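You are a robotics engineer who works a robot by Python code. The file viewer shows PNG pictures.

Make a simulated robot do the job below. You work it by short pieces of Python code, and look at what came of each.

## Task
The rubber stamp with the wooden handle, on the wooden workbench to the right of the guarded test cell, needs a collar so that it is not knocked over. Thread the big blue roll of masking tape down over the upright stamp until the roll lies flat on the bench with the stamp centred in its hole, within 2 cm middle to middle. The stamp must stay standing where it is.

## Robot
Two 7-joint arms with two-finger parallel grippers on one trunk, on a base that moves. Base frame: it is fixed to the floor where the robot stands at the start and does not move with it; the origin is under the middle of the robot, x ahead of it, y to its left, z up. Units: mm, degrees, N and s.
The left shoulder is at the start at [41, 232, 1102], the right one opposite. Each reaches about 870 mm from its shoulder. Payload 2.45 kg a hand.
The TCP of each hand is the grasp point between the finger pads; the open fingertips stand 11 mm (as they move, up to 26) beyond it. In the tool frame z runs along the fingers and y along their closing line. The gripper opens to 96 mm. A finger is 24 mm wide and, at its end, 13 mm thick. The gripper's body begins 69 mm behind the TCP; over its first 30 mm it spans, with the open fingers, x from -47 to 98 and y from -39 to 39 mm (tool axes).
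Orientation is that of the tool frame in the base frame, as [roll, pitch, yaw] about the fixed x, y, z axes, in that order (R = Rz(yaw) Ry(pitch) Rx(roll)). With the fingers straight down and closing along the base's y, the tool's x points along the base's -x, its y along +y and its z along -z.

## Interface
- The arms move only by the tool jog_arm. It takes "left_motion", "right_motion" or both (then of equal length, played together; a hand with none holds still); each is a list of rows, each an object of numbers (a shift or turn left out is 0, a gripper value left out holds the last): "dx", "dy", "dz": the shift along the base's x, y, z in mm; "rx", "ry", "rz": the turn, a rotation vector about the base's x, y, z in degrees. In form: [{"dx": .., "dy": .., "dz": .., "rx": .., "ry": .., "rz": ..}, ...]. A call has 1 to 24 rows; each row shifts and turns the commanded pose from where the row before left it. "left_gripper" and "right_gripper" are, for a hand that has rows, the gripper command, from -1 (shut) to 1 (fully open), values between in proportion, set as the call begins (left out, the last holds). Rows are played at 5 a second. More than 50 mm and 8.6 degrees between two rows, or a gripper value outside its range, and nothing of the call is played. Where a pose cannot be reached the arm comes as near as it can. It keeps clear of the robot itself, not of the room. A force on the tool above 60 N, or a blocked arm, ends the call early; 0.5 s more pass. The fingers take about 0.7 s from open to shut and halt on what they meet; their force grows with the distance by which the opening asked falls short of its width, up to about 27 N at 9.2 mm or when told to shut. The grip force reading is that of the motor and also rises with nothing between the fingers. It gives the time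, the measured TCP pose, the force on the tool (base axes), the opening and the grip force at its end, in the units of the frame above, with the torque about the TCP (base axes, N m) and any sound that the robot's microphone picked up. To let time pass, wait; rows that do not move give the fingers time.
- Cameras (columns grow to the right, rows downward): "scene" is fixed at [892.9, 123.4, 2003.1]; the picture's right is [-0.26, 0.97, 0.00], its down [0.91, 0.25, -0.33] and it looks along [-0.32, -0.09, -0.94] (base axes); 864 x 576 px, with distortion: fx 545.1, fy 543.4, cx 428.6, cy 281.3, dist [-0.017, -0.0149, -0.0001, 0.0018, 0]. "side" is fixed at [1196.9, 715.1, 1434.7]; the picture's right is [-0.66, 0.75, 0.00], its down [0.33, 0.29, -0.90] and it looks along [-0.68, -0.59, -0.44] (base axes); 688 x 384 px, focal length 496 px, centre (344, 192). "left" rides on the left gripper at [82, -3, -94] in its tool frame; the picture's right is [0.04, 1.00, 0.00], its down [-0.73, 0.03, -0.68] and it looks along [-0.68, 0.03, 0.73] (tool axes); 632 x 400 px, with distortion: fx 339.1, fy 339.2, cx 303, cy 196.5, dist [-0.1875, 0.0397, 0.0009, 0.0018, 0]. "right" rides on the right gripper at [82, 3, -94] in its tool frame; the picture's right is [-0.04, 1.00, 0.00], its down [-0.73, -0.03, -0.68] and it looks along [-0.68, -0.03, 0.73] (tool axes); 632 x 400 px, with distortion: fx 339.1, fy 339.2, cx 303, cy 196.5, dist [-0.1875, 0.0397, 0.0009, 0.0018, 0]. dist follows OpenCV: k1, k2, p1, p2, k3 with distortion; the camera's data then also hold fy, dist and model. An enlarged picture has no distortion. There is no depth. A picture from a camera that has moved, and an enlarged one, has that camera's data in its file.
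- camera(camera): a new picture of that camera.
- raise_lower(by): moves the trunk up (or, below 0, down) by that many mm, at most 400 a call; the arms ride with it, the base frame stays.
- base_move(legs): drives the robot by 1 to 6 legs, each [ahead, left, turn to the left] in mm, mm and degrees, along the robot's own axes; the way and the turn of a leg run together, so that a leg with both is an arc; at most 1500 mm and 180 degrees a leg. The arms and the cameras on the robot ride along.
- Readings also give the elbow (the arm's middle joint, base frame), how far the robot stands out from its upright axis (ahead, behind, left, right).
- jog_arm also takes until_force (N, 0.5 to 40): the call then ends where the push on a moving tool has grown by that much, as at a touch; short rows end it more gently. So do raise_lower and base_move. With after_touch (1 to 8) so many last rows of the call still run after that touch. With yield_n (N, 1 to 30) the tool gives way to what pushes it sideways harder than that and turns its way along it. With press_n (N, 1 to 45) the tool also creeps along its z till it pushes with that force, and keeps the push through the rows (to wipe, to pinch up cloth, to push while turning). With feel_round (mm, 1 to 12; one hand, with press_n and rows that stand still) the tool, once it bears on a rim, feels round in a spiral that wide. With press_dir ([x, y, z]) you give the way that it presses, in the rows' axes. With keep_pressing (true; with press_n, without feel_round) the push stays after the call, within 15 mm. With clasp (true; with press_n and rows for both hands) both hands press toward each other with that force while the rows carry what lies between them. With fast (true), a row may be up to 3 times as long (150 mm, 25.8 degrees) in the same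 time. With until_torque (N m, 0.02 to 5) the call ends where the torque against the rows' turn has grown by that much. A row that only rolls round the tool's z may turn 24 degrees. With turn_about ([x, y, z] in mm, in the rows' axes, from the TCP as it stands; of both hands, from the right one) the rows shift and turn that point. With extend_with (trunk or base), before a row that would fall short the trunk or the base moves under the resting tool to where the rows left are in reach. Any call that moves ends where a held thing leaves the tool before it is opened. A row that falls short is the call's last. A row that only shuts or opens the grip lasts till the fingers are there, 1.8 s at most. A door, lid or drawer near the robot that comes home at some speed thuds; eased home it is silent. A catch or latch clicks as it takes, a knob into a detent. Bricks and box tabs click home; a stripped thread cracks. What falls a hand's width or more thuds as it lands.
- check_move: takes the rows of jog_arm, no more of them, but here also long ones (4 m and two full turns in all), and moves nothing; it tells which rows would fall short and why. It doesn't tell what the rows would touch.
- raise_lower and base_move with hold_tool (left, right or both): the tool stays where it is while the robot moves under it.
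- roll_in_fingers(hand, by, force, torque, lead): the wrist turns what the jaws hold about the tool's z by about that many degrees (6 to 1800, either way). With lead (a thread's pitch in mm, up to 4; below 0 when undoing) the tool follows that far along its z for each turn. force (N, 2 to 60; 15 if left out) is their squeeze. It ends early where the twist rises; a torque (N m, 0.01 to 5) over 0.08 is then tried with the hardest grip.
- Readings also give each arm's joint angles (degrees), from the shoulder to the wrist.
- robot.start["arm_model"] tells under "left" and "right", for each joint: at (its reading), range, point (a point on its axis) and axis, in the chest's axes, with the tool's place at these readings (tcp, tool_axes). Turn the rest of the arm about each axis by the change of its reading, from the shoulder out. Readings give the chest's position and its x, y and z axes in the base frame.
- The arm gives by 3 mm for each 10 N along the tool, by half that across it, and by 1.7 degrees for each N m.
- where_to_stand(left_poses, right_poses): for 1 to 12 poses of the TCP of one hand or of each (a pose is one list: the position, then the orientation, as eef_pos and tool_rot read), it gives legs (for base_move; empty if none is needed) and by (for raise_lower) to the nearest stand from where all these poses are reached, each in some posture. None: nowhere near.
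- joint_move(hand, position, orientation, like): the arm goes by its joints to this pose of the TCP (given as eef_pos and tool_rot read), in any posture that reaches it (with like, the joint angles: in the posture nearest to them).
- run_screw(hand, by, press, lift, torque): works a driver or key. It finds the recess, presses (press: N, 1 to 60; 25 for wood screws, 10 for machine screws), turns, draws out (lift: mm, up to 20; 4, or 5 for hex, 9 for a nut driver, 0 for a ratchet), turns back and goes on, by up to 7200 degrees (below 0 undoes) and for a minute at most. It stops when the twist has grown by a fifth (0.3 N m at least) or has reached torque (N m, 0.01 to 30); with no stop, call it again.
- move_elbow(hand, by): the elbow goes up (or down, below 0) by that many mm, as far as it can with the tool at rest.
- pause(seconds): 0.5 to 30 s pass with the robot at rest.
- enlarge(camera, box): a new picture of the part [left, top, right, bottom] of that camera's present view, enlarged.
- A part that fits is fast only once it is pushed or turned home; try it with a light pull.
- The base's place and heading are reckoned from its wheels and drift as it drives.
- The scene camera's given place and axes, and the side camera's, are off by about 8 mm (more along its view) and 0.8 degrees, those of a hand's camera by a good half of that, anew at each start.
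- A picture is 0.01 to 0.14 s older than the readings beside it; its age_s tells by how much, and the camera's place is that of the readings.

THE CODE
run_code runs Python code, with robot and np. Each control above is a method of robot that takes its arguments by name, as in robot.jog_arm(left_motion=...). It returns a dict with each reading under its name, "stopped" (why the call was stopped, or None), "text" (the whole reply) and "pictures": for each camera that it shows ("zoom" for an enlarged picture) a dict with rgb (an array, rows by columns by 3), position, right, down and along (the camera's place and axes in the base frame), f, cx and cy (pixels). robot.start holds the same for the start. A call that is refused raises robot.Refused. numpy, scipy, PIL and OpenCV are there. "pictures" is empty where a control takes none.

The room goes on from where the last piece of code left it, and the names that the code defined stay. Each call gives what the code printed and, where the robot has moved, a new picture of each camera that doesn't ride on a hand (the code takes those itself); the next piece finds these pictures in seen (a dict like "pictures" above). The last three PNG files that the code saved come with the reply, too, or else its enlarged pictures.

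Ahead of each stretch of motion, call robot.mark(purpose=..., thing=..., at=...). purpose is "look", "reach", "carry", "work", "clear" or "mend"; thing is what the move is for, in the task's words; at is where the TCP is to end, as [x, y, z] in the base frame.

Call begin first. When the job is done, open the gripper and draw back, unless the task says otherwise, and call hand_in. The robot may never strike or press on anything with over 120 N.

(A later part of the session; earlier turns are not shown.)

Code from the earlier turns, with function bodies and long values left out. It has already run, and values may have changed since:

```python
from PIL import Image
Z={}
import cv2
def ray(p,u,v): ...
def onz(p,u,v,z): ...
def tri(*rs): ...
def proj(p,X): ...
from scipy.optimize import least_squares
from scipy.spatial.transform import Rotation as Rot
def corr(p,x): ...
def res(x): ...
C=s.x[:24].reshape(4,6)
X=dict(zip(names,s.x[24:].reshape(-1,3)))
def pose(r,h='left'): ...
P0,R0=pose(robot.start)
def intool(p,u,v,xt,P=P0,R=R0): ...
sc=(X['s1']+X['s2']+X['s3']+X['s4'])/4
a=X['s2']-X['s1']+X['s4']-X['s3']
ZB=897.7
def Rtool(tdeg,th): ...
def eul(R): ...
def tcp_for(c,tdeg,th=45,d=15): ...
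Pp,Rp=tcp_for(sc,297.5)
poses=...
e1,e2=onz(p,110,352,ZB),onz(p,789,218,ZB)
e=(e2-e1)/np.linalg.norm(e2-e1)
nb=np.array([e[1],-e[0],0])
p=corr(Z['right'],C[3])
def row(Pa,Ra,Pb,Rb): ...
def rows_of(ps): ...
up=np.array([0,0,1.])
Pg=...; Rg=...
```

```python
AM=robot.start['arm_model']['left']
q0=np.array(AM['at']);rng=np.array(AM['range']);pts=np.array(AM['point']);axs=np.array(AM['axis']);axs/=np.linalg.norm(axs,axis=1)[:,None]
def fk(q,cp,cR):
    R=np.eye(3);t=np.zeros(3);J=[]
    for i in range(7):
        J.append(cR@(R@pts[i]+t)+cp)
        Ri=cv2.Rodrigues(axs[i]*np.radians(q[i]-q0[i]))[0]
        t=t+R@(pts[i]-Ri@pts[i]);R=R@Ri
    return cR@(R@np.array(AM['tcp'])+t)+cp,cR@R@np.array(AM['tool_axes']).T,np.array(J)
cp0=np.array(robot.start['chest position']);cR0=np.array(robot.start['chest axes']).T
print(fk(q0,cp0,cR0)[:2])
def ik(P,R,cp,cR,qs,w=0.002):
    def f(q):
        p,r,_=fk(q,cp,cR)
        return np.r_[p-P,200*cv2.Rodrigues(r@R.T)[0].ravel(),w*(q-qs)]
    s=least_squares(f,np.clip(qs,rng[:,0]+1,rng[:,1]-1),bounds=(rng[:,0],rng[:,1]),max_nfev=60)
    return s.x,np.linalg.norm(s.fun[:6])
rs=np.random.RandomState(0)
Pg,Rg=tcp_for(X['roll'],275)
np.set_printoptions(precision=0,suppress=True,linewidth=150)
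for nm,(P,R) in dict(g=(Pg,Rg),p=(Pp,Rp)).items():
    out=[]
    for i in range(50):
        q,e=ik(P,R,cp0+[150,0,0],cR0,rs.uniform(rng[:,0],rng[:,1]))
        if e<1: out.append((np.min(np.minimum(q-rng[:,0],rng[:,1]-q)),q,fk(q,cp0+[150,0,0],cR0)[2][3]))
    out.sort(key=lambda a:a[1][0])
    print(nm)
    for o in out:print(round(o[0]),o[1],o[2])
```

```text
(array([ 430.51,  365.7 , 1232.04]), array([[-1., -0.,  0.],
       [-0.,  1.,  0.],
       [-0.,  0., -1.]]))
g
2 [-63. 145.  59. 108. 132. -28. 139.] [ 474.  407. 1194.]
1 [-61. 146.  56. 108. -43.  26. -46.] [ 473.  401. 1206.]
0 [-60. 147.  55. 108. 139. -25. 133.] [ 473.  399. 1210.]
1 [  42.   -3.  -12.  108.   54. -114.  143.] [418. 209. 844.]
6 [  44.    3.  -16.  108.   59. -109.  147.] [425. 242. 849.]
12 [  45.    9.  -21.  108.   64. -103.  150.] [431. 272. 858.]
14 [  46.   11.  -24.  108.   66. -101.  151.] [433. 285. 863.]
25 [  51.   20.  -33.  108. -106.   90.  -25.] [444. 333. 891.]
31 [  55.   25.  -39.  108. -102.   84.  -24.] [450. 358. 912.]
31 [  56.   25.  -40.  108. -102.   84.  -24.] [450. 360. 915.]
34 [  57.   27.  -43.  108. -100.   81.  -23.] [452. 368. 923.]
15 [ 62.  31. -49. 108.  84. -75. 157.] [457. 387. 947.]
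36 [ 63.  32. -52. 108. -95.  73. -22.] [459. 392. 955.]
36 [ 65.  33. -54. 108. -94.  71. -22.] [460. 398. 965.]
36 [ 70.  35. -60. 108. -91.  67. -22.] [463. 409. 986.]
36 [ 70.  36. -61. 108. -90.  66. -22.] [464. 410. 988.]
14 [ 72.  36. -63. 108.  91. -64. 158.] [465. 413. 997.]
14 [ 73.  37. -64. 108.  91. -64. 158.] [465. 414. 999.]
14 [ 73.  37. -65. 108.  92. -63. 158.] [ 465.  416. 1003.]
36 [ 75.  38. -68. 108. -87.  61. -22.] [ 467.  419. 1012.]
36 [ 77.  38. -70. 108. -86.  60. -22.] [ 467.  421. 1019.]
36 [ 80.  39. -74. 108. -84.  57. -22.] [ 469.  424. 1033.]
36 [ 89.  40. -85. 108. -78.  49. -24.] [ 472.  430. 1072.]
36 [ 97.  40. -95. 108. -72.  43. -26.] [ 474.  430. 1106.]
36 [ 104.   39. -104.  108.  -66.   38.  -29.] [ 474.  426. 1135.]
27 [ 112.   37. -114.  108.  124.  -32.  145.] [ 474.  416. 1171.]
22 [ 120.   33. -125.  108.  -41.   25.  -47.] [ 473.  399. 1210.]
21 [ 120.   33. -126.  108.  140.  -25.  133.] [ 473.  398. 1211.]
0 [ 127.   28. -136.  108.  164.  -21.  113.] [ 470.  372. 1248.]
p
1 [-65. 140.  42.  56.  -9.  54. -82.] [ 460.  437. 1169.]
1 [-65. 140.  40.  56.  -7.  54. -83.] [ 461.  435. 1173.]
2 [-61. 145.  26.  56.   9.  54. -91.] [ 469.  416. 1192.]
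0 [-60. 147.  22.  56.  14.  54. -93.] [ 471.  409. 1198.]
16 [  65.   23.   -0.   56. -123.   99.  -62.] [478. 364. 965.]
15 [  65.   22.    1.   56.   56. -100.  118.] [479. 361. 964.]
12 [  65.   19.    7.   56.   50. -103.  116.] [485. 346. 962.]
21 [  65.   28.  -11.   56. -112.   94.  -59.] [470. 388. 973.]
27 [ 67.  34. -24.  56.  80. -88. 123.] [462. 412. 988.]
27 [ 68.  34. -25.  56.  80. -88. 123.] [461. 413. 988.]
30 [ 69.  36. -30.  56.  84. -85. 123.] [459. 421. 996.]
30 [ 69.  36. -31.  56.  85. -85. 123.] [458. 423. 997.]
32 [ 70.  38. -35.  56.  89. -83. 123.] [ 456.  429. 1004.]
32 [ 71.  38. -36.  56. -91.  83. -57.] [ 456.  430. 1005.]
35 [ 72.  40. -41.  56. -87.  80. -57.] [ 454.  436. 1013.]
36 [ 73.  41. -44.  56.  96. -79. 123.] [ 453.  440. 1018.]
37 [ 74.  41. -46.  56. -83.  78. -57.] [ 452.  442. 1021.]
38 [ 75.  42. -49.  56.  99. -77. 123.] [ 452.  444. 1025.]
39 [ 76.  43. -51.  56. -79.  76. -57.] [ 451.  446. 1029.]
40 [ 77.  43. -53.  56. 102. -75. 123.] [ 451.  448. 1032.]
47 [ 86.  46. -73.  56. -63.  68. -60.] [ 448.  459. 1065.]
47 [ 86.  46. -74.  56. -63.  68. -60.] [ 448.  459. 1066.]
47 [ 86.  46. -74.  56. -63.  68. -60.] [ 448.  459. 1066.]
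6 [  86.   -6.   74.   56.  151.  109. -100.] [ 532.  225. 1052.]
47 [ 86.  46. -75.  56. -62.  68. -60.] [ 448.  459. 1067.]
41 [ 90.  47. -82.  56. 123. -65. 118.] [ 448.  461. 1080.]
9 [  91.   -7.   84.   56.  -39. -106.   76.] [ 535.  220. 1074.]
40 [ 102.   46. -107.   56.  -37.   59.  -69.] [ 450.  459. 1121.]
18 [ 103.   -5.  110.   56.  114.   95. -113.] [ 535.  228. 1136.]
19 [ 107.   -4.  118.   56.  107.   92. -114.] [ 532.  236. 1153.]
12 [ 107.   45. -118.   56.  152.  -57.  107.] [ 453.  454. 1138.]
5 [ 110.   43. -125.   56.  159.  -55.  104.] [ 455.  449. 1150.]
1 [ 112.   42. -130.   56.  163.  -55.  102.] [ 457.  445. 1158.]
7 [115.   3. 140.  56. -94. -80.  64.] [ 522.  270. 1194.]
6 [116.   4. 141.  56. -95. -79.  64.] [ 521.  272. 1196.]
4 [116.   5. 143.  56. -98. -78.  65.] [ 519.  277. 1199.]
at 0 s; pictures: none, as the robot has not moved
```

```python
cp1=cp0+[150,0,0]
for td in (265,275,285,297):
  Pg,Rg=tcp_for(X['roll'],td)
  for qs in ([85,40,-80,108,100,-52,156],[104,39,-104,108,114,-38,151]):
    q,e=ik(Pg+80*up,Rg,cp1,cR0,np.array(qs,float))
    tr=np.array([fk(q0+(q-q0)*a,cp1,cR0)[0] for a in np.linspace(0,1,9)])
    d=tr[-1]-tr[0];d/=np.linalg.norm(d)
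    print(td,q,round(e,1),'dev',np.linalg.norm(np.cross(tr-tr[0],d),axis=1).max().round(),'len',np.linalg.norm(np.diff(tr,axis=0),axis=1).sum().round(),np.linalg.norm(tr[-1]-tr[0]).round(), 'elbow',fk(q,cp1,cR0)[2][3])
    if td==285:print(tr)
```

```text
265 [ 90.  37. -72. 101. 112. -67. 146.] 0.0 dev 229.0 len 799.0 419.0 elbow [ 482.  416. 1080.]
265 [107.  39. -96. 101. 128. -53. 137.] 0.0 dev 211.0 len 778.0 419.0 elbow [ 473.  422. 1157.]
275 [ 90.  38. -72. 107. 103. -62. 161.] 0.0 dev 232.0 len 809.0 426.0 elbow [ 478.  422. 1081.]
275 [108.  40. -95. 107. 117. -47. 154.] 0.0 dev 216.0 len 792.0 426.0 elbow [ 469.  428. 1157.]
285 [ 116.   39. -105.  112.  110.  -38.  172.] 0.0 dev 217.0 len 810.0 433.0 elbow [ 463.  423. 1195.]
[[ 581.  366. 1232.]
 [ 560.  462. 1204.]
 [ 555.  512. 1143.]
 [ 581.  501. 1073.]
 [ 629.  431. 1023.]
 [ 673.  318. 1008.]
 [ 687.  187. 1017.]
 [ 669.   71. 1025.]
 [ 636.   -4. 1014.]]
285 [ 124.   37. -115.  112.  118.  -31.  167.] 0.0 dev 206.0 len 797.0 433.0 elbow [ 456.  414. 1228.]
[[ 581.  366. 1232.]
 [ 559.  462. 1204.]
 [ 557.  509. 1141.]
 [ 587.  492. 1072.]
 [ 637.  413. 1027.]
 [ 678.  291. 1018.]
 [ 685.  159. 1028.]
 [ 662.   52. 1031.]
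 [ 636.   -4. 1014.]]
297 [ 145.   21. -139.  116.  135.   -8.  172.] 0.0 dev 186.0 len 813.0 441.0 elbow [ 423.  338. 1334.]
297 [ 145.   21. -139.  116.  135.   -8.  172.] 0.0 dev 186.0 len 813.0 441.0 elbow [ 423.  339. 1334.]
at 0 s; pictures: none, as the robot has not moved
```

```python
def best(P,R,cp,cR,seed):
    b=None
    q=np.array(seed,float)
    for j2 in range(146,100,-3):
        def f(x):
            qq=np.insert(x,1,j2);p,r,_=fk(qq,cp,cR)
            return np.r_[p-P,200*cv2.Rodrigues(r@R.T)[0].ravel()]
        s=least_squares(f,np.delete(q,1),max_nfev=30)
        if np.linalg.norm(s.fun)<1:
            q=np.insert(s.x,1,j2);m=np.min(np.minimum(q-rng[:,0],rng[:,1]-q))
            if b is None or m>b[0]:b=(round(m),q.copy(),fk(q,cp,cR)[2][3])
    return b
Pg,Rg=tcp_for(X['roll'],275)
for bs in [(150,0),(190,-70),(225,-140)]:
  for dz in (0,-60,-120):
    cp=cp0+[*bs,dz]
    print(bs,dz,best(Pg,Rg,cp,cR0,[-63,145,59,108,132,-28,139]),best(Pp,Rp,cp,cR0,[-65,140,42,56,171,-54,98]))
```

```text
(150, 0) 0 (1, array([-61., 146.,  57., 108., 136., -26., 136.]), array([ 474.,  402., 1203.])) (-4, array([-70., 137.,  53.,  56., 160., -55., 104.]), array([ 455.,  448., 1152.]))
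(150, 0) -60 (4, array([-60., 143.,  66., 107., 131., -36., 144.]), array([ 463.,  416., 1149.])) (2, array([-64., 137.,  54.,  56., 157., -60., 109.]), array([ 449.,  448., 1118.]))
(150, 0) -120 (4, array([-55., 143.,  69., 105., 136., -42., 145.]), array([ 451.,  416., 1115.])) (4, array([-62., 137.,  63.,  53., 150., -67., 115.]), array([ 447.,  446., 1069.]))
(190, -70) 0 (11, array([-55., 134.,  49., 118., 137., -27., 130.]), array([ 464.,  392., 1210.])) (0, array([-66., 128.,  51.,  60., 159., -59.,  99.]), array([ 457.,  418., 1154.]))
(190, -70) -60 (14, array([-52., 131.,  57., 118., 135., -36., 137.]), array([ 448.,  404., 1158.])) (6, array([-60., 128.,  51.,  60., 156., -64., 104.]), array([ 450.,  417., 1118.]))
(190, -70) -120 (16, array([-46., 131.,  60., 116., 140., -42., 139.]), array([ 435.,  403., 1121.])) (7, array([-59., 128.,  60.,  57., 149., -71., 111.]), array([ 448.,  416., 1068.]))
(225, -140) 0 (20, array([-45., 122.,  38., 124., 139., -31., 121.]), array([ 436.,  373., 1208.])) (2, array([-64., 122.,  47.,  57., 160., -65.,  93.]), array([ 463.,  371., 1151.]))
(225, -140) -60 (20, array([-36., 122.,  39., 124., 144., -37., 124.]), array([ 416.,  373., 1174.])) (7, array([-58., 122.,  48.,  57., 157., -70.,  99.]), array([ 456.,  371., 1113.]))
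(225, -140) -120 (22, array([-36., 119.,  50., 122., 142., -47., 132.]), array([ 406.,  380., 1109.])) (9, array([-57., 122.,  59.,  54., 149., -77., 106.]), array([ 456.,  369., 1061.]))
at 0 s; pictures: none, as the robot has not moved
```

```python
def Rz(a):return Rot.from_euler('z',a,degrees=True).as_matrix()
Pg,Rg=tcp_for(X['roll'],270)
for h in (-15,-25,-35):
 for bs in [(115,60),(145,0),(175,-60)]:
  for dz in (0,-70):
    cp=Rz(h)@cp0+[*bs,dz];cR=Rz(h)@cR0
    print(h,bs,dz,best(Pg,Rg,cp,cR,[-50,135,59,108,132,-28,139])[:2],best(Pp,Rp,cp,cR,[-55,130,52,60,160,-54,98])[:2])
```

```text
-15 (115, 60) 0 (9, array([-57., 137.,  51., 108., 137., -26., 135.])) (5, array([-61., 119.,  48.,  70., 151., -48., 113.]))
-15 (115, 60) -70 (11, array([-55., 134.,  60., 107., 132., -36., 144.])) (12, array([-54., 119.,  50.,  70., 146., -54., 120.]))
-15 (145, 0) 0 (17, array([-49., 128.,  41., 117., 138., -25., 130.])) (10, array([-51., 113.,  37.,  73., 154., -50., 107.]))
-15 (145, 0) -70 (22, array([-44., 125.,  49., 117., 136., -36., 139.])) (15, array([-43., 113.,  38.,  72., 149., -57., 115.]))
-15 (175, -60) 0 (20, array([-36., 119.,  28., 124., 139., -28., 124.])) (17, array([-48., 104.,  39.,  73., 147., -57., 106.]))
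-15 (175, -60) -70 (20, array([-44., 110.,  53., 124., 127., -45., 142.])) (23, array([-40., 104.,  42.,  72., 141., -65., 114.]))
-25 (115, 60) 0 (21, array([-45., 125.,  37., 117., 132., -23., 140.])) (23, array([-43., 101.,  36.,  79., 139., -49., 120.]))
-25 (115, 60) -70 (25, array([-40., 122.,  44., 116., 130., -33., 147.])) (31, array([-35., 101.,  39.,  79., 133., -57., 128.]))
-25 (145, 0) 0 (19, array([-29., 119.,  18., 125., 138., -22., 130.])) (16, array([ -4., 101.,  -9.,  80., 148., -51., 109.]))
-25 (145, 0) -70 (19, array([-36., 107.,  45., 125., 121., -42., 151.])) (24, array([  6., 101.,  -6.,  80., 140., -59., 119.]))
-25 (175, -60) 0 (13, array([ -5., 116.,  -8., 131., 146., -24., 117.])) (15, array([ 31., 101., -43.,  79., 149., -56., 104.]))
-25 (175, -60) -70 (13, array([ 12., 101.,  -3., 131., 125., -46., 144.])) (24, array([ 42., 101., -40.,  78., 140., -66., 114.]))
-35 (115, 60) 0 (20, array([-21., 119.,   8., 124., 138., -18., 134.])) (26, array([ 54., 101., -61.,  85., 138., -49., 119.]))
-35 (115, 60) -70 (20, array([-12., 113.,  15., 124., 128., -32., 149.])) (35, array([ 64., 101., -57.,  84., 129., -60., 129.]))
-35 (145, 0) 0 (12, array([ 23., 101., -28., 132., 114., -34., 148.])) (23, array([ 69., 107., -77.,  84., 141., -54., 112.]))
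-35 (145, 0) -70 (13, array([ 13., 122., -17., 131., 151., -28., 124.])) (33, array([ 80., 107., -72.,  84., 131., -65., 123.]))
-35 (175, -60) 0 (7, array([ 61., 110., -67., 137., 121., -37., 135.])) (11, array([ 63., 113., -79.,  82., 153., -57.,  99.]))
-35 (175, -60) -70 (8, array([ 35., 125., -40., 136., 153., -34., 117.])) (28, array([ 80., 113., -75.,  81., 136., -69., 114.]))
at 0 s; pictures: none, as the robot has not moved
```

```python
for bs,h in [((125,40),-22),((115,30),-20),((135,50),-24),((115,60),-25),((140,10),-20)]:
  for td in (270,280):
    Pg,Rg=tcp_for(X['roll'],td)
    T=lambda P,R:(Rz(-h)@(P-np.array([*bs,0.])),Rz(-h)@R)
    ps=[(P0,R0)]+[T(*a) for a in [(Pg+70*up,Rg),(Pg,Rg),(Pg+100*up,Rg),(Pp+100*up,Rp),(Pp,Rp),(Pp-Rp[:,2]*100+60*up,Rp)]]
    print(bs,h,td,robot.check_move(left_motion=rows_of(ps))['text'])
```

```text
(125, 40) -22 270 every row is in reach
(125, 40) -22 280 every row is in reach
(115, 30) -20 270 every row is in reach
(115, 30) -20 280 every row is in reach
(135, 50) -24 270 every row is in reach
(135, 50) -24 280 every row is in reach
(115, 60) -25 270 every row is in reach
(115, 60) -25 280 every row is in reach
(140, 10) -20 270 every row is in reach
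(140, 10) -20 280 every row is in reach
at 0 s; pictures: scene, side
```

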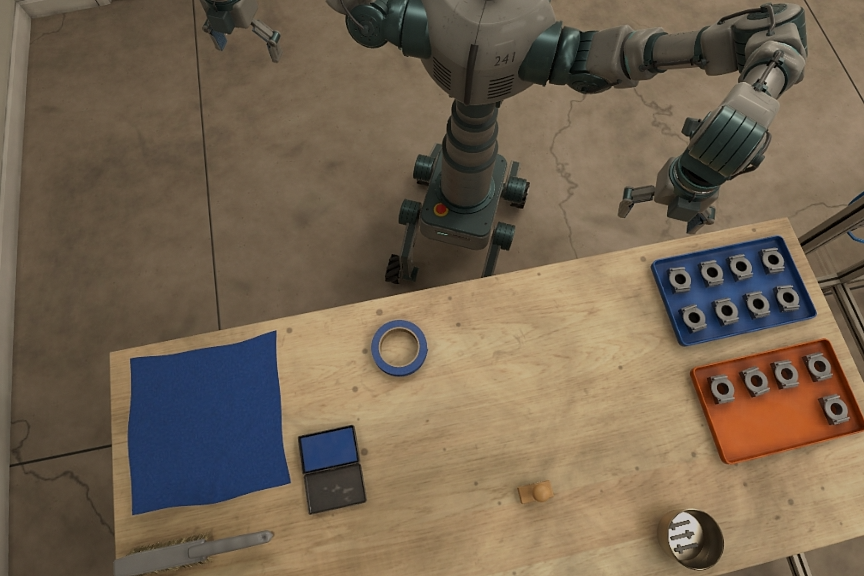

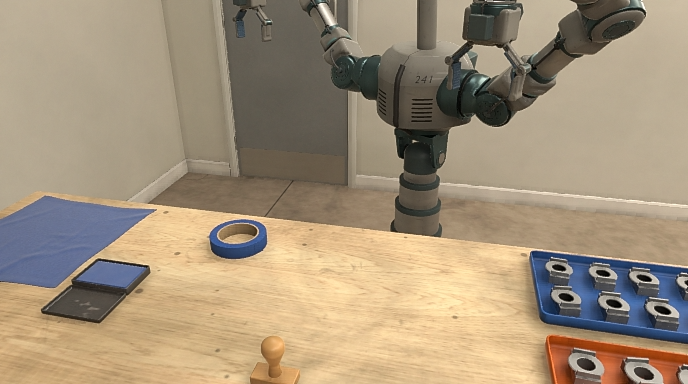

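```python
np.set_printoptions(precision=2,suppress=True,linewidth=150)
Pg,Rg=tcp_for(X['roll'],270)
robot.mark(purpose='reach',thing='big blue roll of masking tape',at=[float(a) for a in Pg])
r=robot.base_move(legs=[[111,56,-22]])
print(r['text'])
last=r
rl=robot.camera(camera='left');Z['left1']=rl['pictures']['left'];Image.fromarray(Z['left1']['rgb']).save('l.png')
print(proj(Z['left1'],[X['roll'],sc]))
```

```text
time_s: 2.2
left_eef_pos: [660.8, 212.7, 1230.3]
left_tool_rot: [179.9, -0.1, 158.2]
left_force: [0.3, 0.3, -0.1]
left_torque: [0.02, 0.0, 0.0]
left_opening: 96.0
left_finger_force: 0.1
left_joint angles: [-12.6, 134.6, 40.1, 84.1, 131.7, -105.0, 23.0]
left_elbow: [424.2, 411.3, 1336.4]
right_eef_pos: [244.5, -425.6, 1225.2]
right_tool_rot: [-180.0, 0.0, 158.0]
right_force: [-0.7, 0.2, 0.1]
right_torque: [0.03, -0.02, 0.03]
right_opening: 96.0
right_finger_force: 0.0
right_joint angles: [24.4, 134.9, 10.5, 108.2, -37.9, 101.7, -159.4]
right_elbow: [-61.9, -400.8, 1341.7]
trunk travel left (down, up): [-271.0, 296.0]
robot x, y, heading: [121.0, 33.5, -22.1]
stands out: [483.0, 309.0, 543.0, 551.0]
chest position: [143.0, 25.8, 1103.0]
chest axes: [[0.9224, -0.3718, -0.1048], [0.3739, 0.9275, 0.0], [0.0972, -0.0392, 0.9945]]
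[[153.72  86.88]
 [426.56 132.28]]
at 2 s; pictures: scene, side, l.png
```

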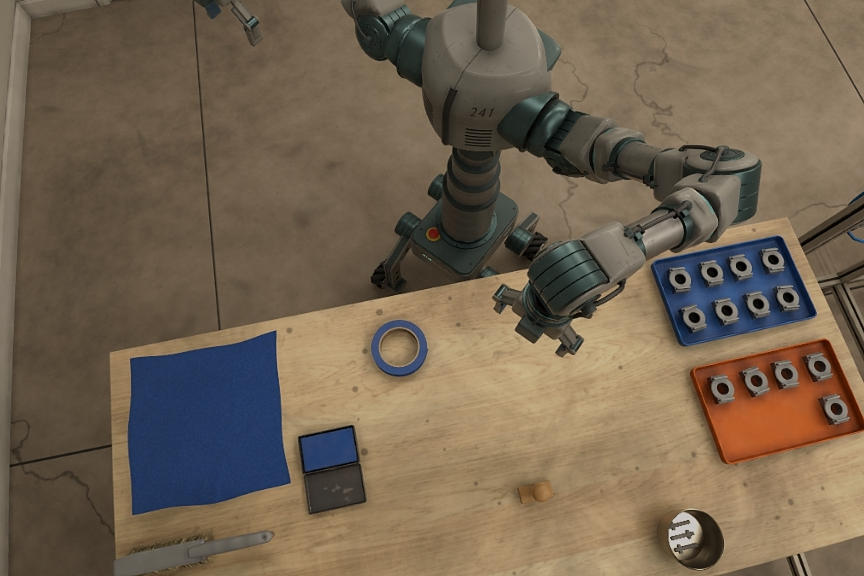

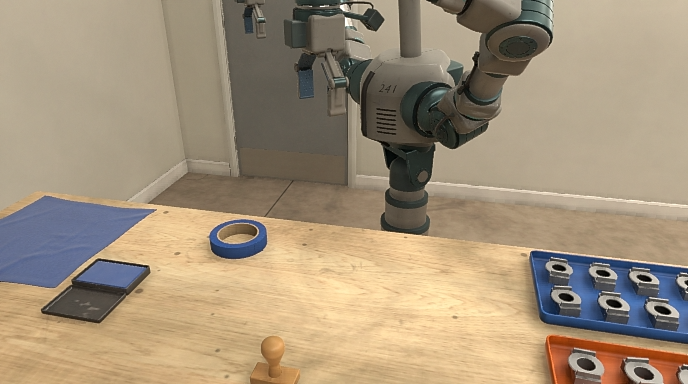

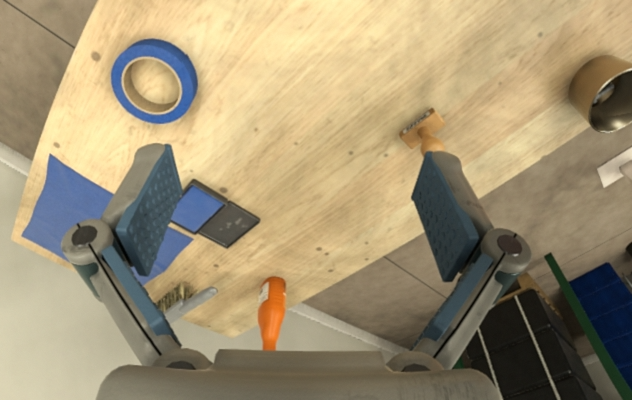

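```python
POSE={}
def zoom(n,c,b,save=True,scale=1):
    r=robot.enlarge(camera=c,box=[int(a) for a in b]);p=r['pictures']['zoom'];Z[n]=p;POSE[n]=pose(last)
    if save:Image.fromarray(p['rgb']).resize((p['rgb'].shape[1]*scale,p['rgb'].shape[0]*scale),Image.LANCZOS).save(n+'.png')
    return p
def snap(n,c='left',scale=2):
    p=robot.camera(camera=c)['pictures'][c];Z[n]=p;POSE[n]=pose(last)
    Image.fromarray(p['rgb']).resize((p['rgb'].shape[1]*scale,p['rgb'].shape[0]*scale),Image.LANCZOS).save(n+'.png');return p
zoom('l1_roll','left',[80,30,220,135]);zoom('l1_st','left',[350,95,460,165])
def smooth_path(Pa,Ra,Pb,Rb,n,ctrl=()):
    w=Rot.from_matrix(Rb@Ra.T).as_rotvec()
    v=np.minimum(1,np.minimum(np.arange(n)+.7,n-np.arange(n)-.3)/max(1,n/5));s=np.r_[0,np.cumsum(v)/v.sum()]
    cp=[Pa,*ctrl,Pb];out=[]
    for a in s:
        q=[np.array(c,float) for c in cp]
        while len(q)>1:q=[q[i]*(1-a)+q[i+1]*a for i in range(len(q)-1)]
        out.append((q[0],Rot.from_rotvec(w*a).as_matrix()@Ra))
    return out
def lim(rows):return max(np.linalg.norm([r['dx'],r['dy'],r['dz']]) for r in rows),max(np.linalg.norm([r['rx'],r['ry'],r['rz']]) for r in rows)
Pc,Rc=pose(last)
Pt=Pg+55*up
rows=rows_of(smooth_path(Pc,Rc,Pt,Rg,19,[Pt+[0,50,120]]))
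print(lim(rows))
ck=robot.check_move(left_motion=rows+rows_of([(Pt,Rg),(Pg,Rg),(Pg+100*up,Rg),(Pp+100*up,Rp),(Pp,Rp),(Pp-Rp[:,2]*100+60*up,Rp)]))['text'];print(ck)
if 'every row' in ck:
    last=robot.jog_arm(left_motion=rows,left_gripper=-0.08);print(last['text']);CMD=(Pt.copy(),Rg.copy());print(Pt)
    snap('left2')
```

```text
(np.float64(23.422428459034375), np.float64(7.524555519165751))
every row is in reach
time_s: 6.9
left_eef_pos: [635.8, 9.2, 989.6]
left_tool_rot: [179.9, -44.8, -89.9]
left_force: [0.7, 0.6, -0.2]
left_torque: [-0.01, 0.01, 0.05]
left_opening: 43.5
left_finger_force: 0.0
left_joint angles: [-36.0, 125.8, 35.3, 117.4, 140.6, -28.9, 135.9]
left_elbow: [497.0, 422.6, 1247.8]
right_eef_pos: [244.8, -426.1, 1225.0]
right_tool_rot: [-180.0, 0.0, 158.0]
right_force: [0.5, 0.4, -0.7]
right_torque: [0.0, 0.0, 0.02]
right_opening: 96.0
right_finger_force: 0.2
right_joint angles: [24.4, 134.9, 10.5, 108.4, -38.0, 101.6, -159.3]
right_elbow: [-64.7, -399.1, 1346.7]
left joints allow a turn about the tool's z of: [320.0, -50.0]
trunk travel left (down, up): [-271.0, 296.0]
robot x, y, heading: [121.0, 33.4, -22.1]
stands out: [529.0, 309.0, 582.0, 551.0]
chest position: [143.9, 23.8, 1104.1]
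chest axes: [[0.9224, -0.3717, -0.1045], [0.3738, 0.9275, 0.0002], [0.0969, -0.0393, 0.9945]]
[636.71   8.66 988.57]
at 7 s; pictures: scene, side, l1_roll.png, l1_st.png, left2.png
```

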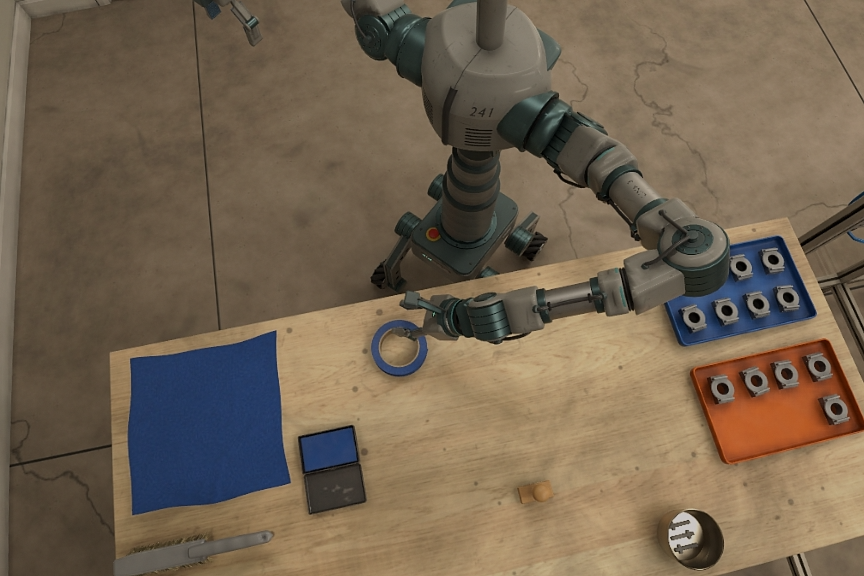

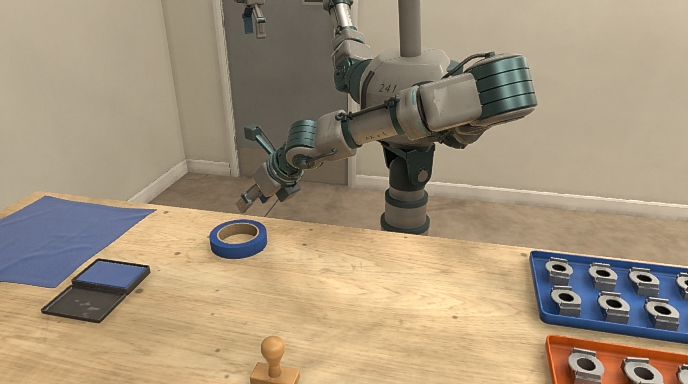

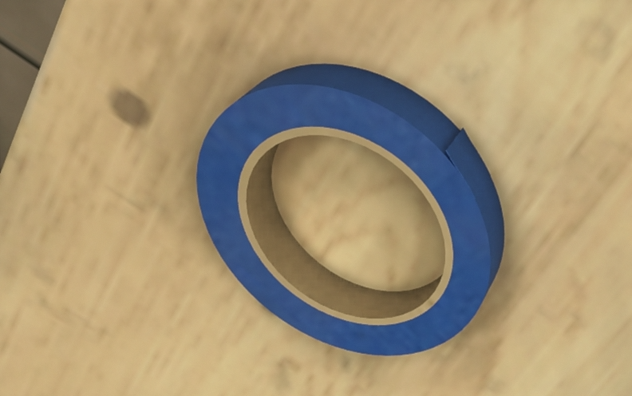

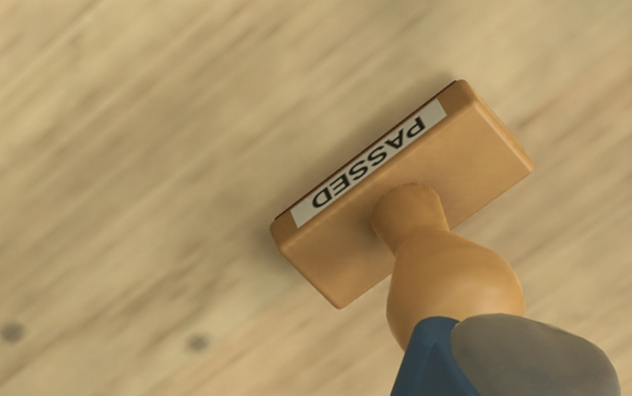

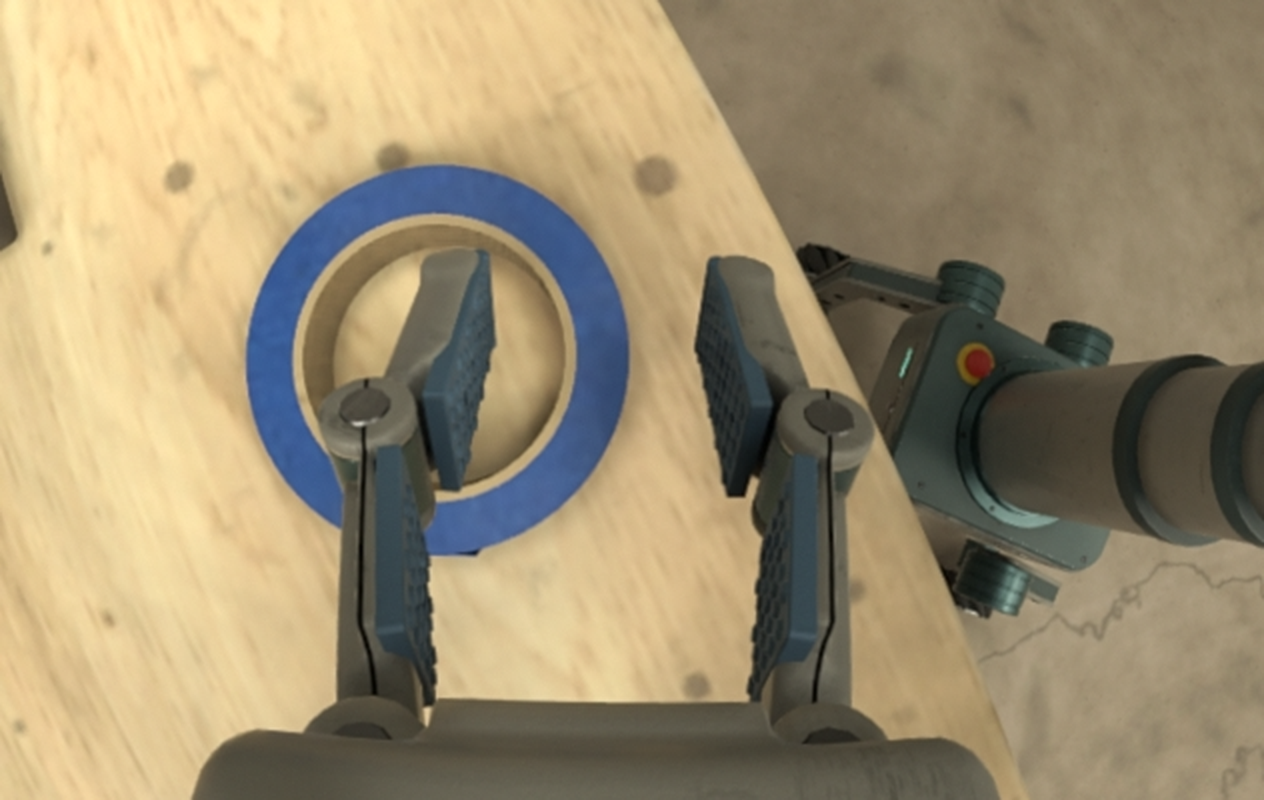

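```python
from scipy.ndimage import map_coordinates,gaussian_filter
p=zoom('l2_roll','left',[110,70,330,290],save=False)
def circ(c,n,r,a):
    n=n/np.linalg.norm(n);e1=np.array([1.,0,0])-n*n[0];e1/=np.linalg.norm(e1);e2=np.cross(n,e1)
    return c+r*(np.outer(np.cos(a),e1)+np.outer(np.sin(a),e2))
def edges(p,c,n,r,sign,w=12):
    # sign=+1: blue outside the edge, -1: blue inside
    im=p['rgb'].astype(float);f=gaussian_filter(im[...,2]-im[...,0],.6)
    a=np.radians(np.arange(0,360,3.));u=proj(p,circ(c,n,r,a));t=proj(p,circ(c,n,r,a+.01))-u;o=proj(p,circ(c,n,r+1,a))-u
    nn=np.stack([t[:,1],-t[:,0]],1);nn/=np.linalg.norm(nn,axis=1)[:,None];nn*=np.sign((nn*o).sum(1))[:,None]*sign
    out=[];ss=np.arange(-w,w+.01,.25)
    for ui,ni in zip(u,nn):
        q=ui+np.outer(ss,ni)
        if q.min()<4 or q[:,0].max()>im.shape[1]-5 or q[:,1].max()>im.shape[0]-5:continue
        v=map_coordinates(f,[q[:,1],q[:,0]],order=1);g=np.gradient(gaussian_filter(v,2));k=g.argmax()
        b=im[int(round(q[k,1]+3*ni[1])),int(round(q[k,0]+3*ni[0]))];wd=im[int(round(q[k,1]-2*ni[1])),int(round(q[k,0]-2*ni[0]))]
        if b[2]>1.35*b[1] and b[2]>1.6*b[0] and wd[0]-wd[2]>28:out.append(q[k])
    return np.array(out)
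def circres(p,uv,c,n,r):
    n=n/np.linalg.norm(n);o=[]
    for u in uv:
        a,d=ray(p,*u);x=a+d*((c-a)@n)/(d@n);o.append(np.linalg.norm(x-c)-r)
    return np.array(o)
def draw(p,curves,pts=(),name='o.png',s=2):
    im=cv2.resize(p['rgb'],None,fx=s,fy=s,interpolation=cv2.INTER_CUBIC).copy()
    for c in curves:cv2.polylines(im,[np.round(((proj(p,c)+.5)*s-.5)*16).astype(np.int32)],True,(255,0,0),1,cv2.LINE_AA,4)
    for q in pts:
        for u in q:cv2.circle(im,tuple(int(round(a)) for a in (u+.5)*s-.5),2,(0,255,0),-1)
    Image.fromarray(im).save(name)
A=np.linspace(0,2*np.pi,120)
# radii from the scene camera
ps_=corr(Z['sc_roll'],C[0]);E1=edges(ps_,X['roll'],up,41,1,8);E2=edges(ps_,X['roll'],up,56,-1,4)
s=least_squares(lambda x:np.r_[circres(ps_,E1,np.r_[x[:2],921.5],up,x[2]),circres(ps_,E2[E2[:,1]<290],np.r_[x[:2],921.5],up,x[3])],[682,-1,41,56],loss='soft_l1',f_scale=.2);print('scene',s.x,np.std(s.fun));RC,RO=s.x[2:]
ED={'sc_roll':E1}
for n in ['l_roll','l1_roll','l2_roll']:
    p=Z[n];c=X['roll'].copy()
    for w in (16,6):
        E1=edges(p,c,up,RC,1,w)
        s=least_squares(lambda x:circres(p,E1,x,up,RC),c,loss='soft_l1',f_scale=.2);c=s.x
    ED[n]=E1;print(n,c,len(E1),np.std(s.fun))
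draw(p,[circ(c,up,RC,A),circ(c,up,RO,A),circ(c,up,38.2,A),circ(c-24*up,up,38.2,A)],[E1])
Pc,Rc=pose(last)
for n,uv,xt in [('kL',(365,406),14),('kR',(828,416),14),('tipL',(488,252),12),('tipR',(709,259),12),('lowL',(495,343),-12),('lowR',(695,347),-12)]:
    print(n,intool(Z['left2'],uv[0]/2-.25,uv[1]/2-.25,xt,Pc,Rc))
zoom('sd2','side',[200,160,300,265],scale=2);zoom('sc2','scene',[360,295,450,385],scale=1)
```

```text
scene [682.18  -1.07  41.27  56.25] 0.03090974693580328
l_roll [679.06  -3.03 925.84] 120 0.10707501255092783
l1_roll [680.46  -3.66 922.92] 120 0.07006757428866274
l2_roll [683.47   1.26 922.42] 105 0.1605755994666044
kL [ 14.   -34.72 -24.54]
kR [ 14.    32.03 -23.62]
tipL [ 12.   -23.23  21.25]
tipR [12.   19.83 21.52]
lowL [-12.   -23.59  22.99]
lowR [-12.    20.32  23.89]
at 7 s; pictures: o.png, sd2.png, sc2.png
```

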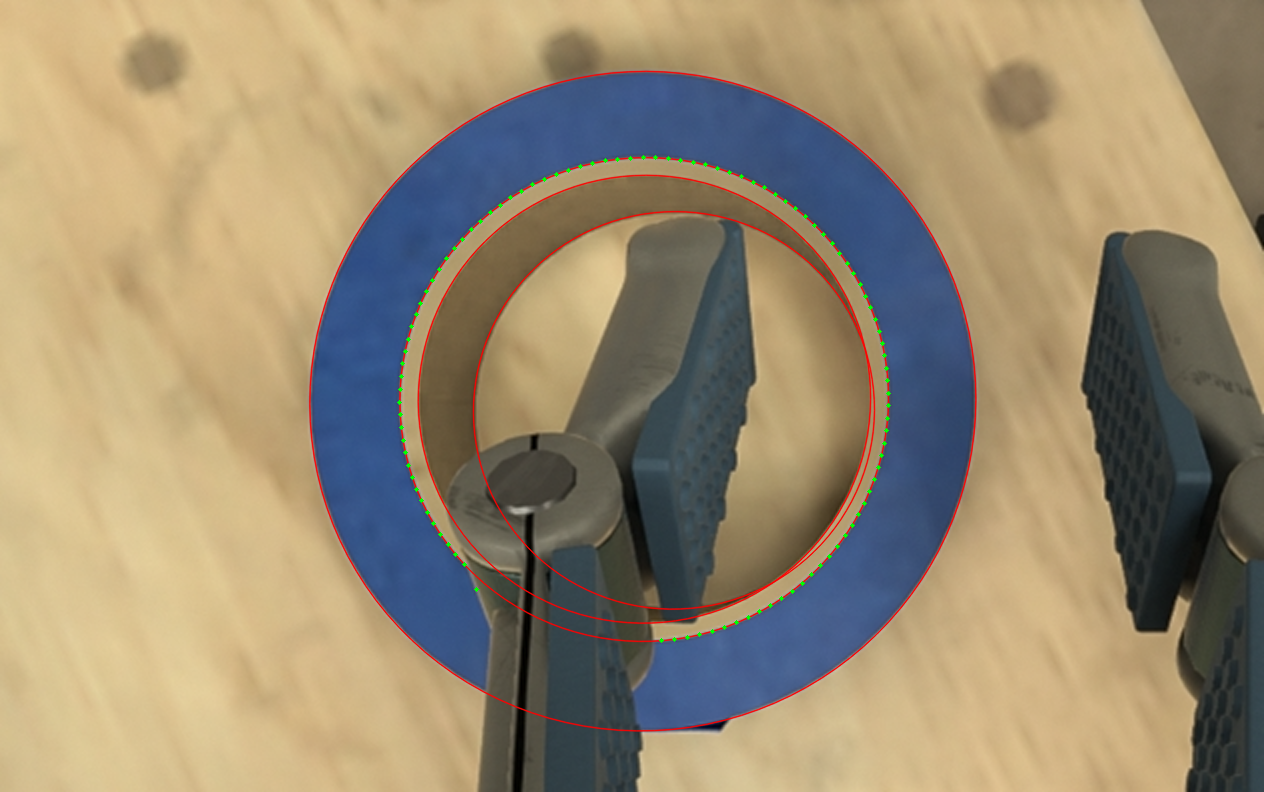

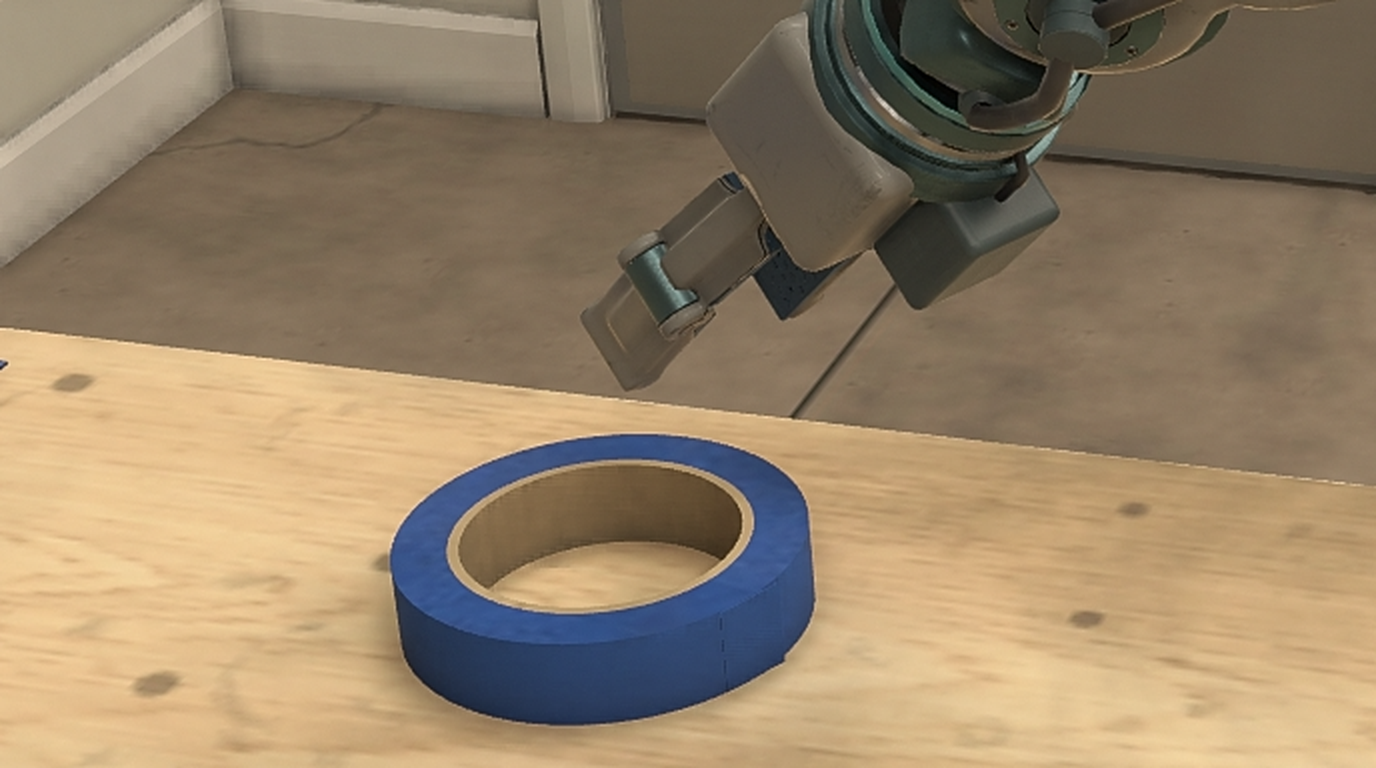

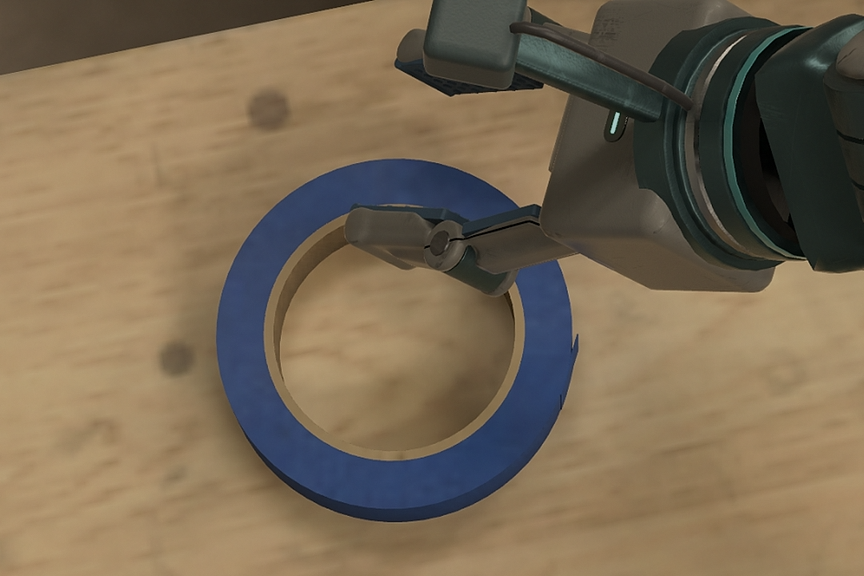

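```python
cring=c.copy()
corner=np.array([cring[0]-45.8-0.3,cring[1]-0.5,cring[2]-15.5])
Pg2=corner-Rg@np.array([-12,-1.6,24.5]);print(Pg2,Pg)
Pc,Rc=pose(last)
robot.mark(purpose='reach',thing='big blue roll of masking tape',at=[float(a) for a in Pg2])
rows=rows_of(smooth_path(Pc,Rc,Pg2,Rg,6))
last=robot.jog_arm(left_motion=rows)
def brief(r):print({k:r[k] for k in ['stopped','time_s','left_eef_pos','left_tool_rot','left_force','left_torque','left_opening','left_finger_force','left_joint angles']}, [l for l in r['text'].split('\n') if 'sound' in l or 'heard' in l])
brief(last)
p=zoom('l3_roll','left',[30,30,340,330],save=False)
c=cring.copy()
for w in (16,6):
    E1=edges(p,c,up,RC,1,w);s=least_squares(lambda x:circres(p,E1,x,up,RC),c,loss='soft_l1',f_scale=.2);c=s.x
ED['l3_roll']=E1
Pc,Rc=pose(last);off=c-(Pc+Rc@np.array([-12,-1.6,24.5]));print(c,len(E1),np.std(s.fun),'ring rel. corner',off)
c3=c.copy();P3,R3=Pc,Rc
if last['stopped'] is None and np.abs(off-[45.8,0,15.5]).max()<2.5:
    last=robot.jog_arm(left_motion=[{}],left_gripper=-1);brief(last)
snap('left3');zoom('sd3','side',[200,175,300,265],scale=2)
```

```text
[635.77   9.6  932.73] [636.71   8.66 933.57]
{'stopped': None, 'time_s': 8.4, 'left_eef_pos': [634.9, 10.1, 932.8], 'left_tool_rot': [179.9, -44.9, -89.8], 'left_force': [0.1, -0.2, 0.2], 'left_torque': [-0.03, 0.03, 0.02], 'left_opening': 43.5, 'left_finger_force': 0.0, 'left_joint angles': [-43.6, 126.3, 34.3, 117.6, 138.4, -22.3, 132.5]} []
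[682.89   1.36 924.02] 111 0.02368122074832382 ring rel. corner [46.4   0.05 17.05]
{'stopped': None, 'time_s': 9.2, 'left_eef_pos': [635.4, 9.9, 932.6], 'left_tool_rot': [179.9, -45.2, -89.8], 'left_force': [0.5, 0.3, -0.4], 'left_torque': [-0.01, -0.01, 0.02], 'left_opening': 21.1, 'left_finger_force': 27.3, 'left_joint angles': [-44.0, 126.0, 34.6, 117.5, 138.5, -22.2, 132.2]} []
at 9 s; pictures: scene, side, left3.png, sd3.png
```

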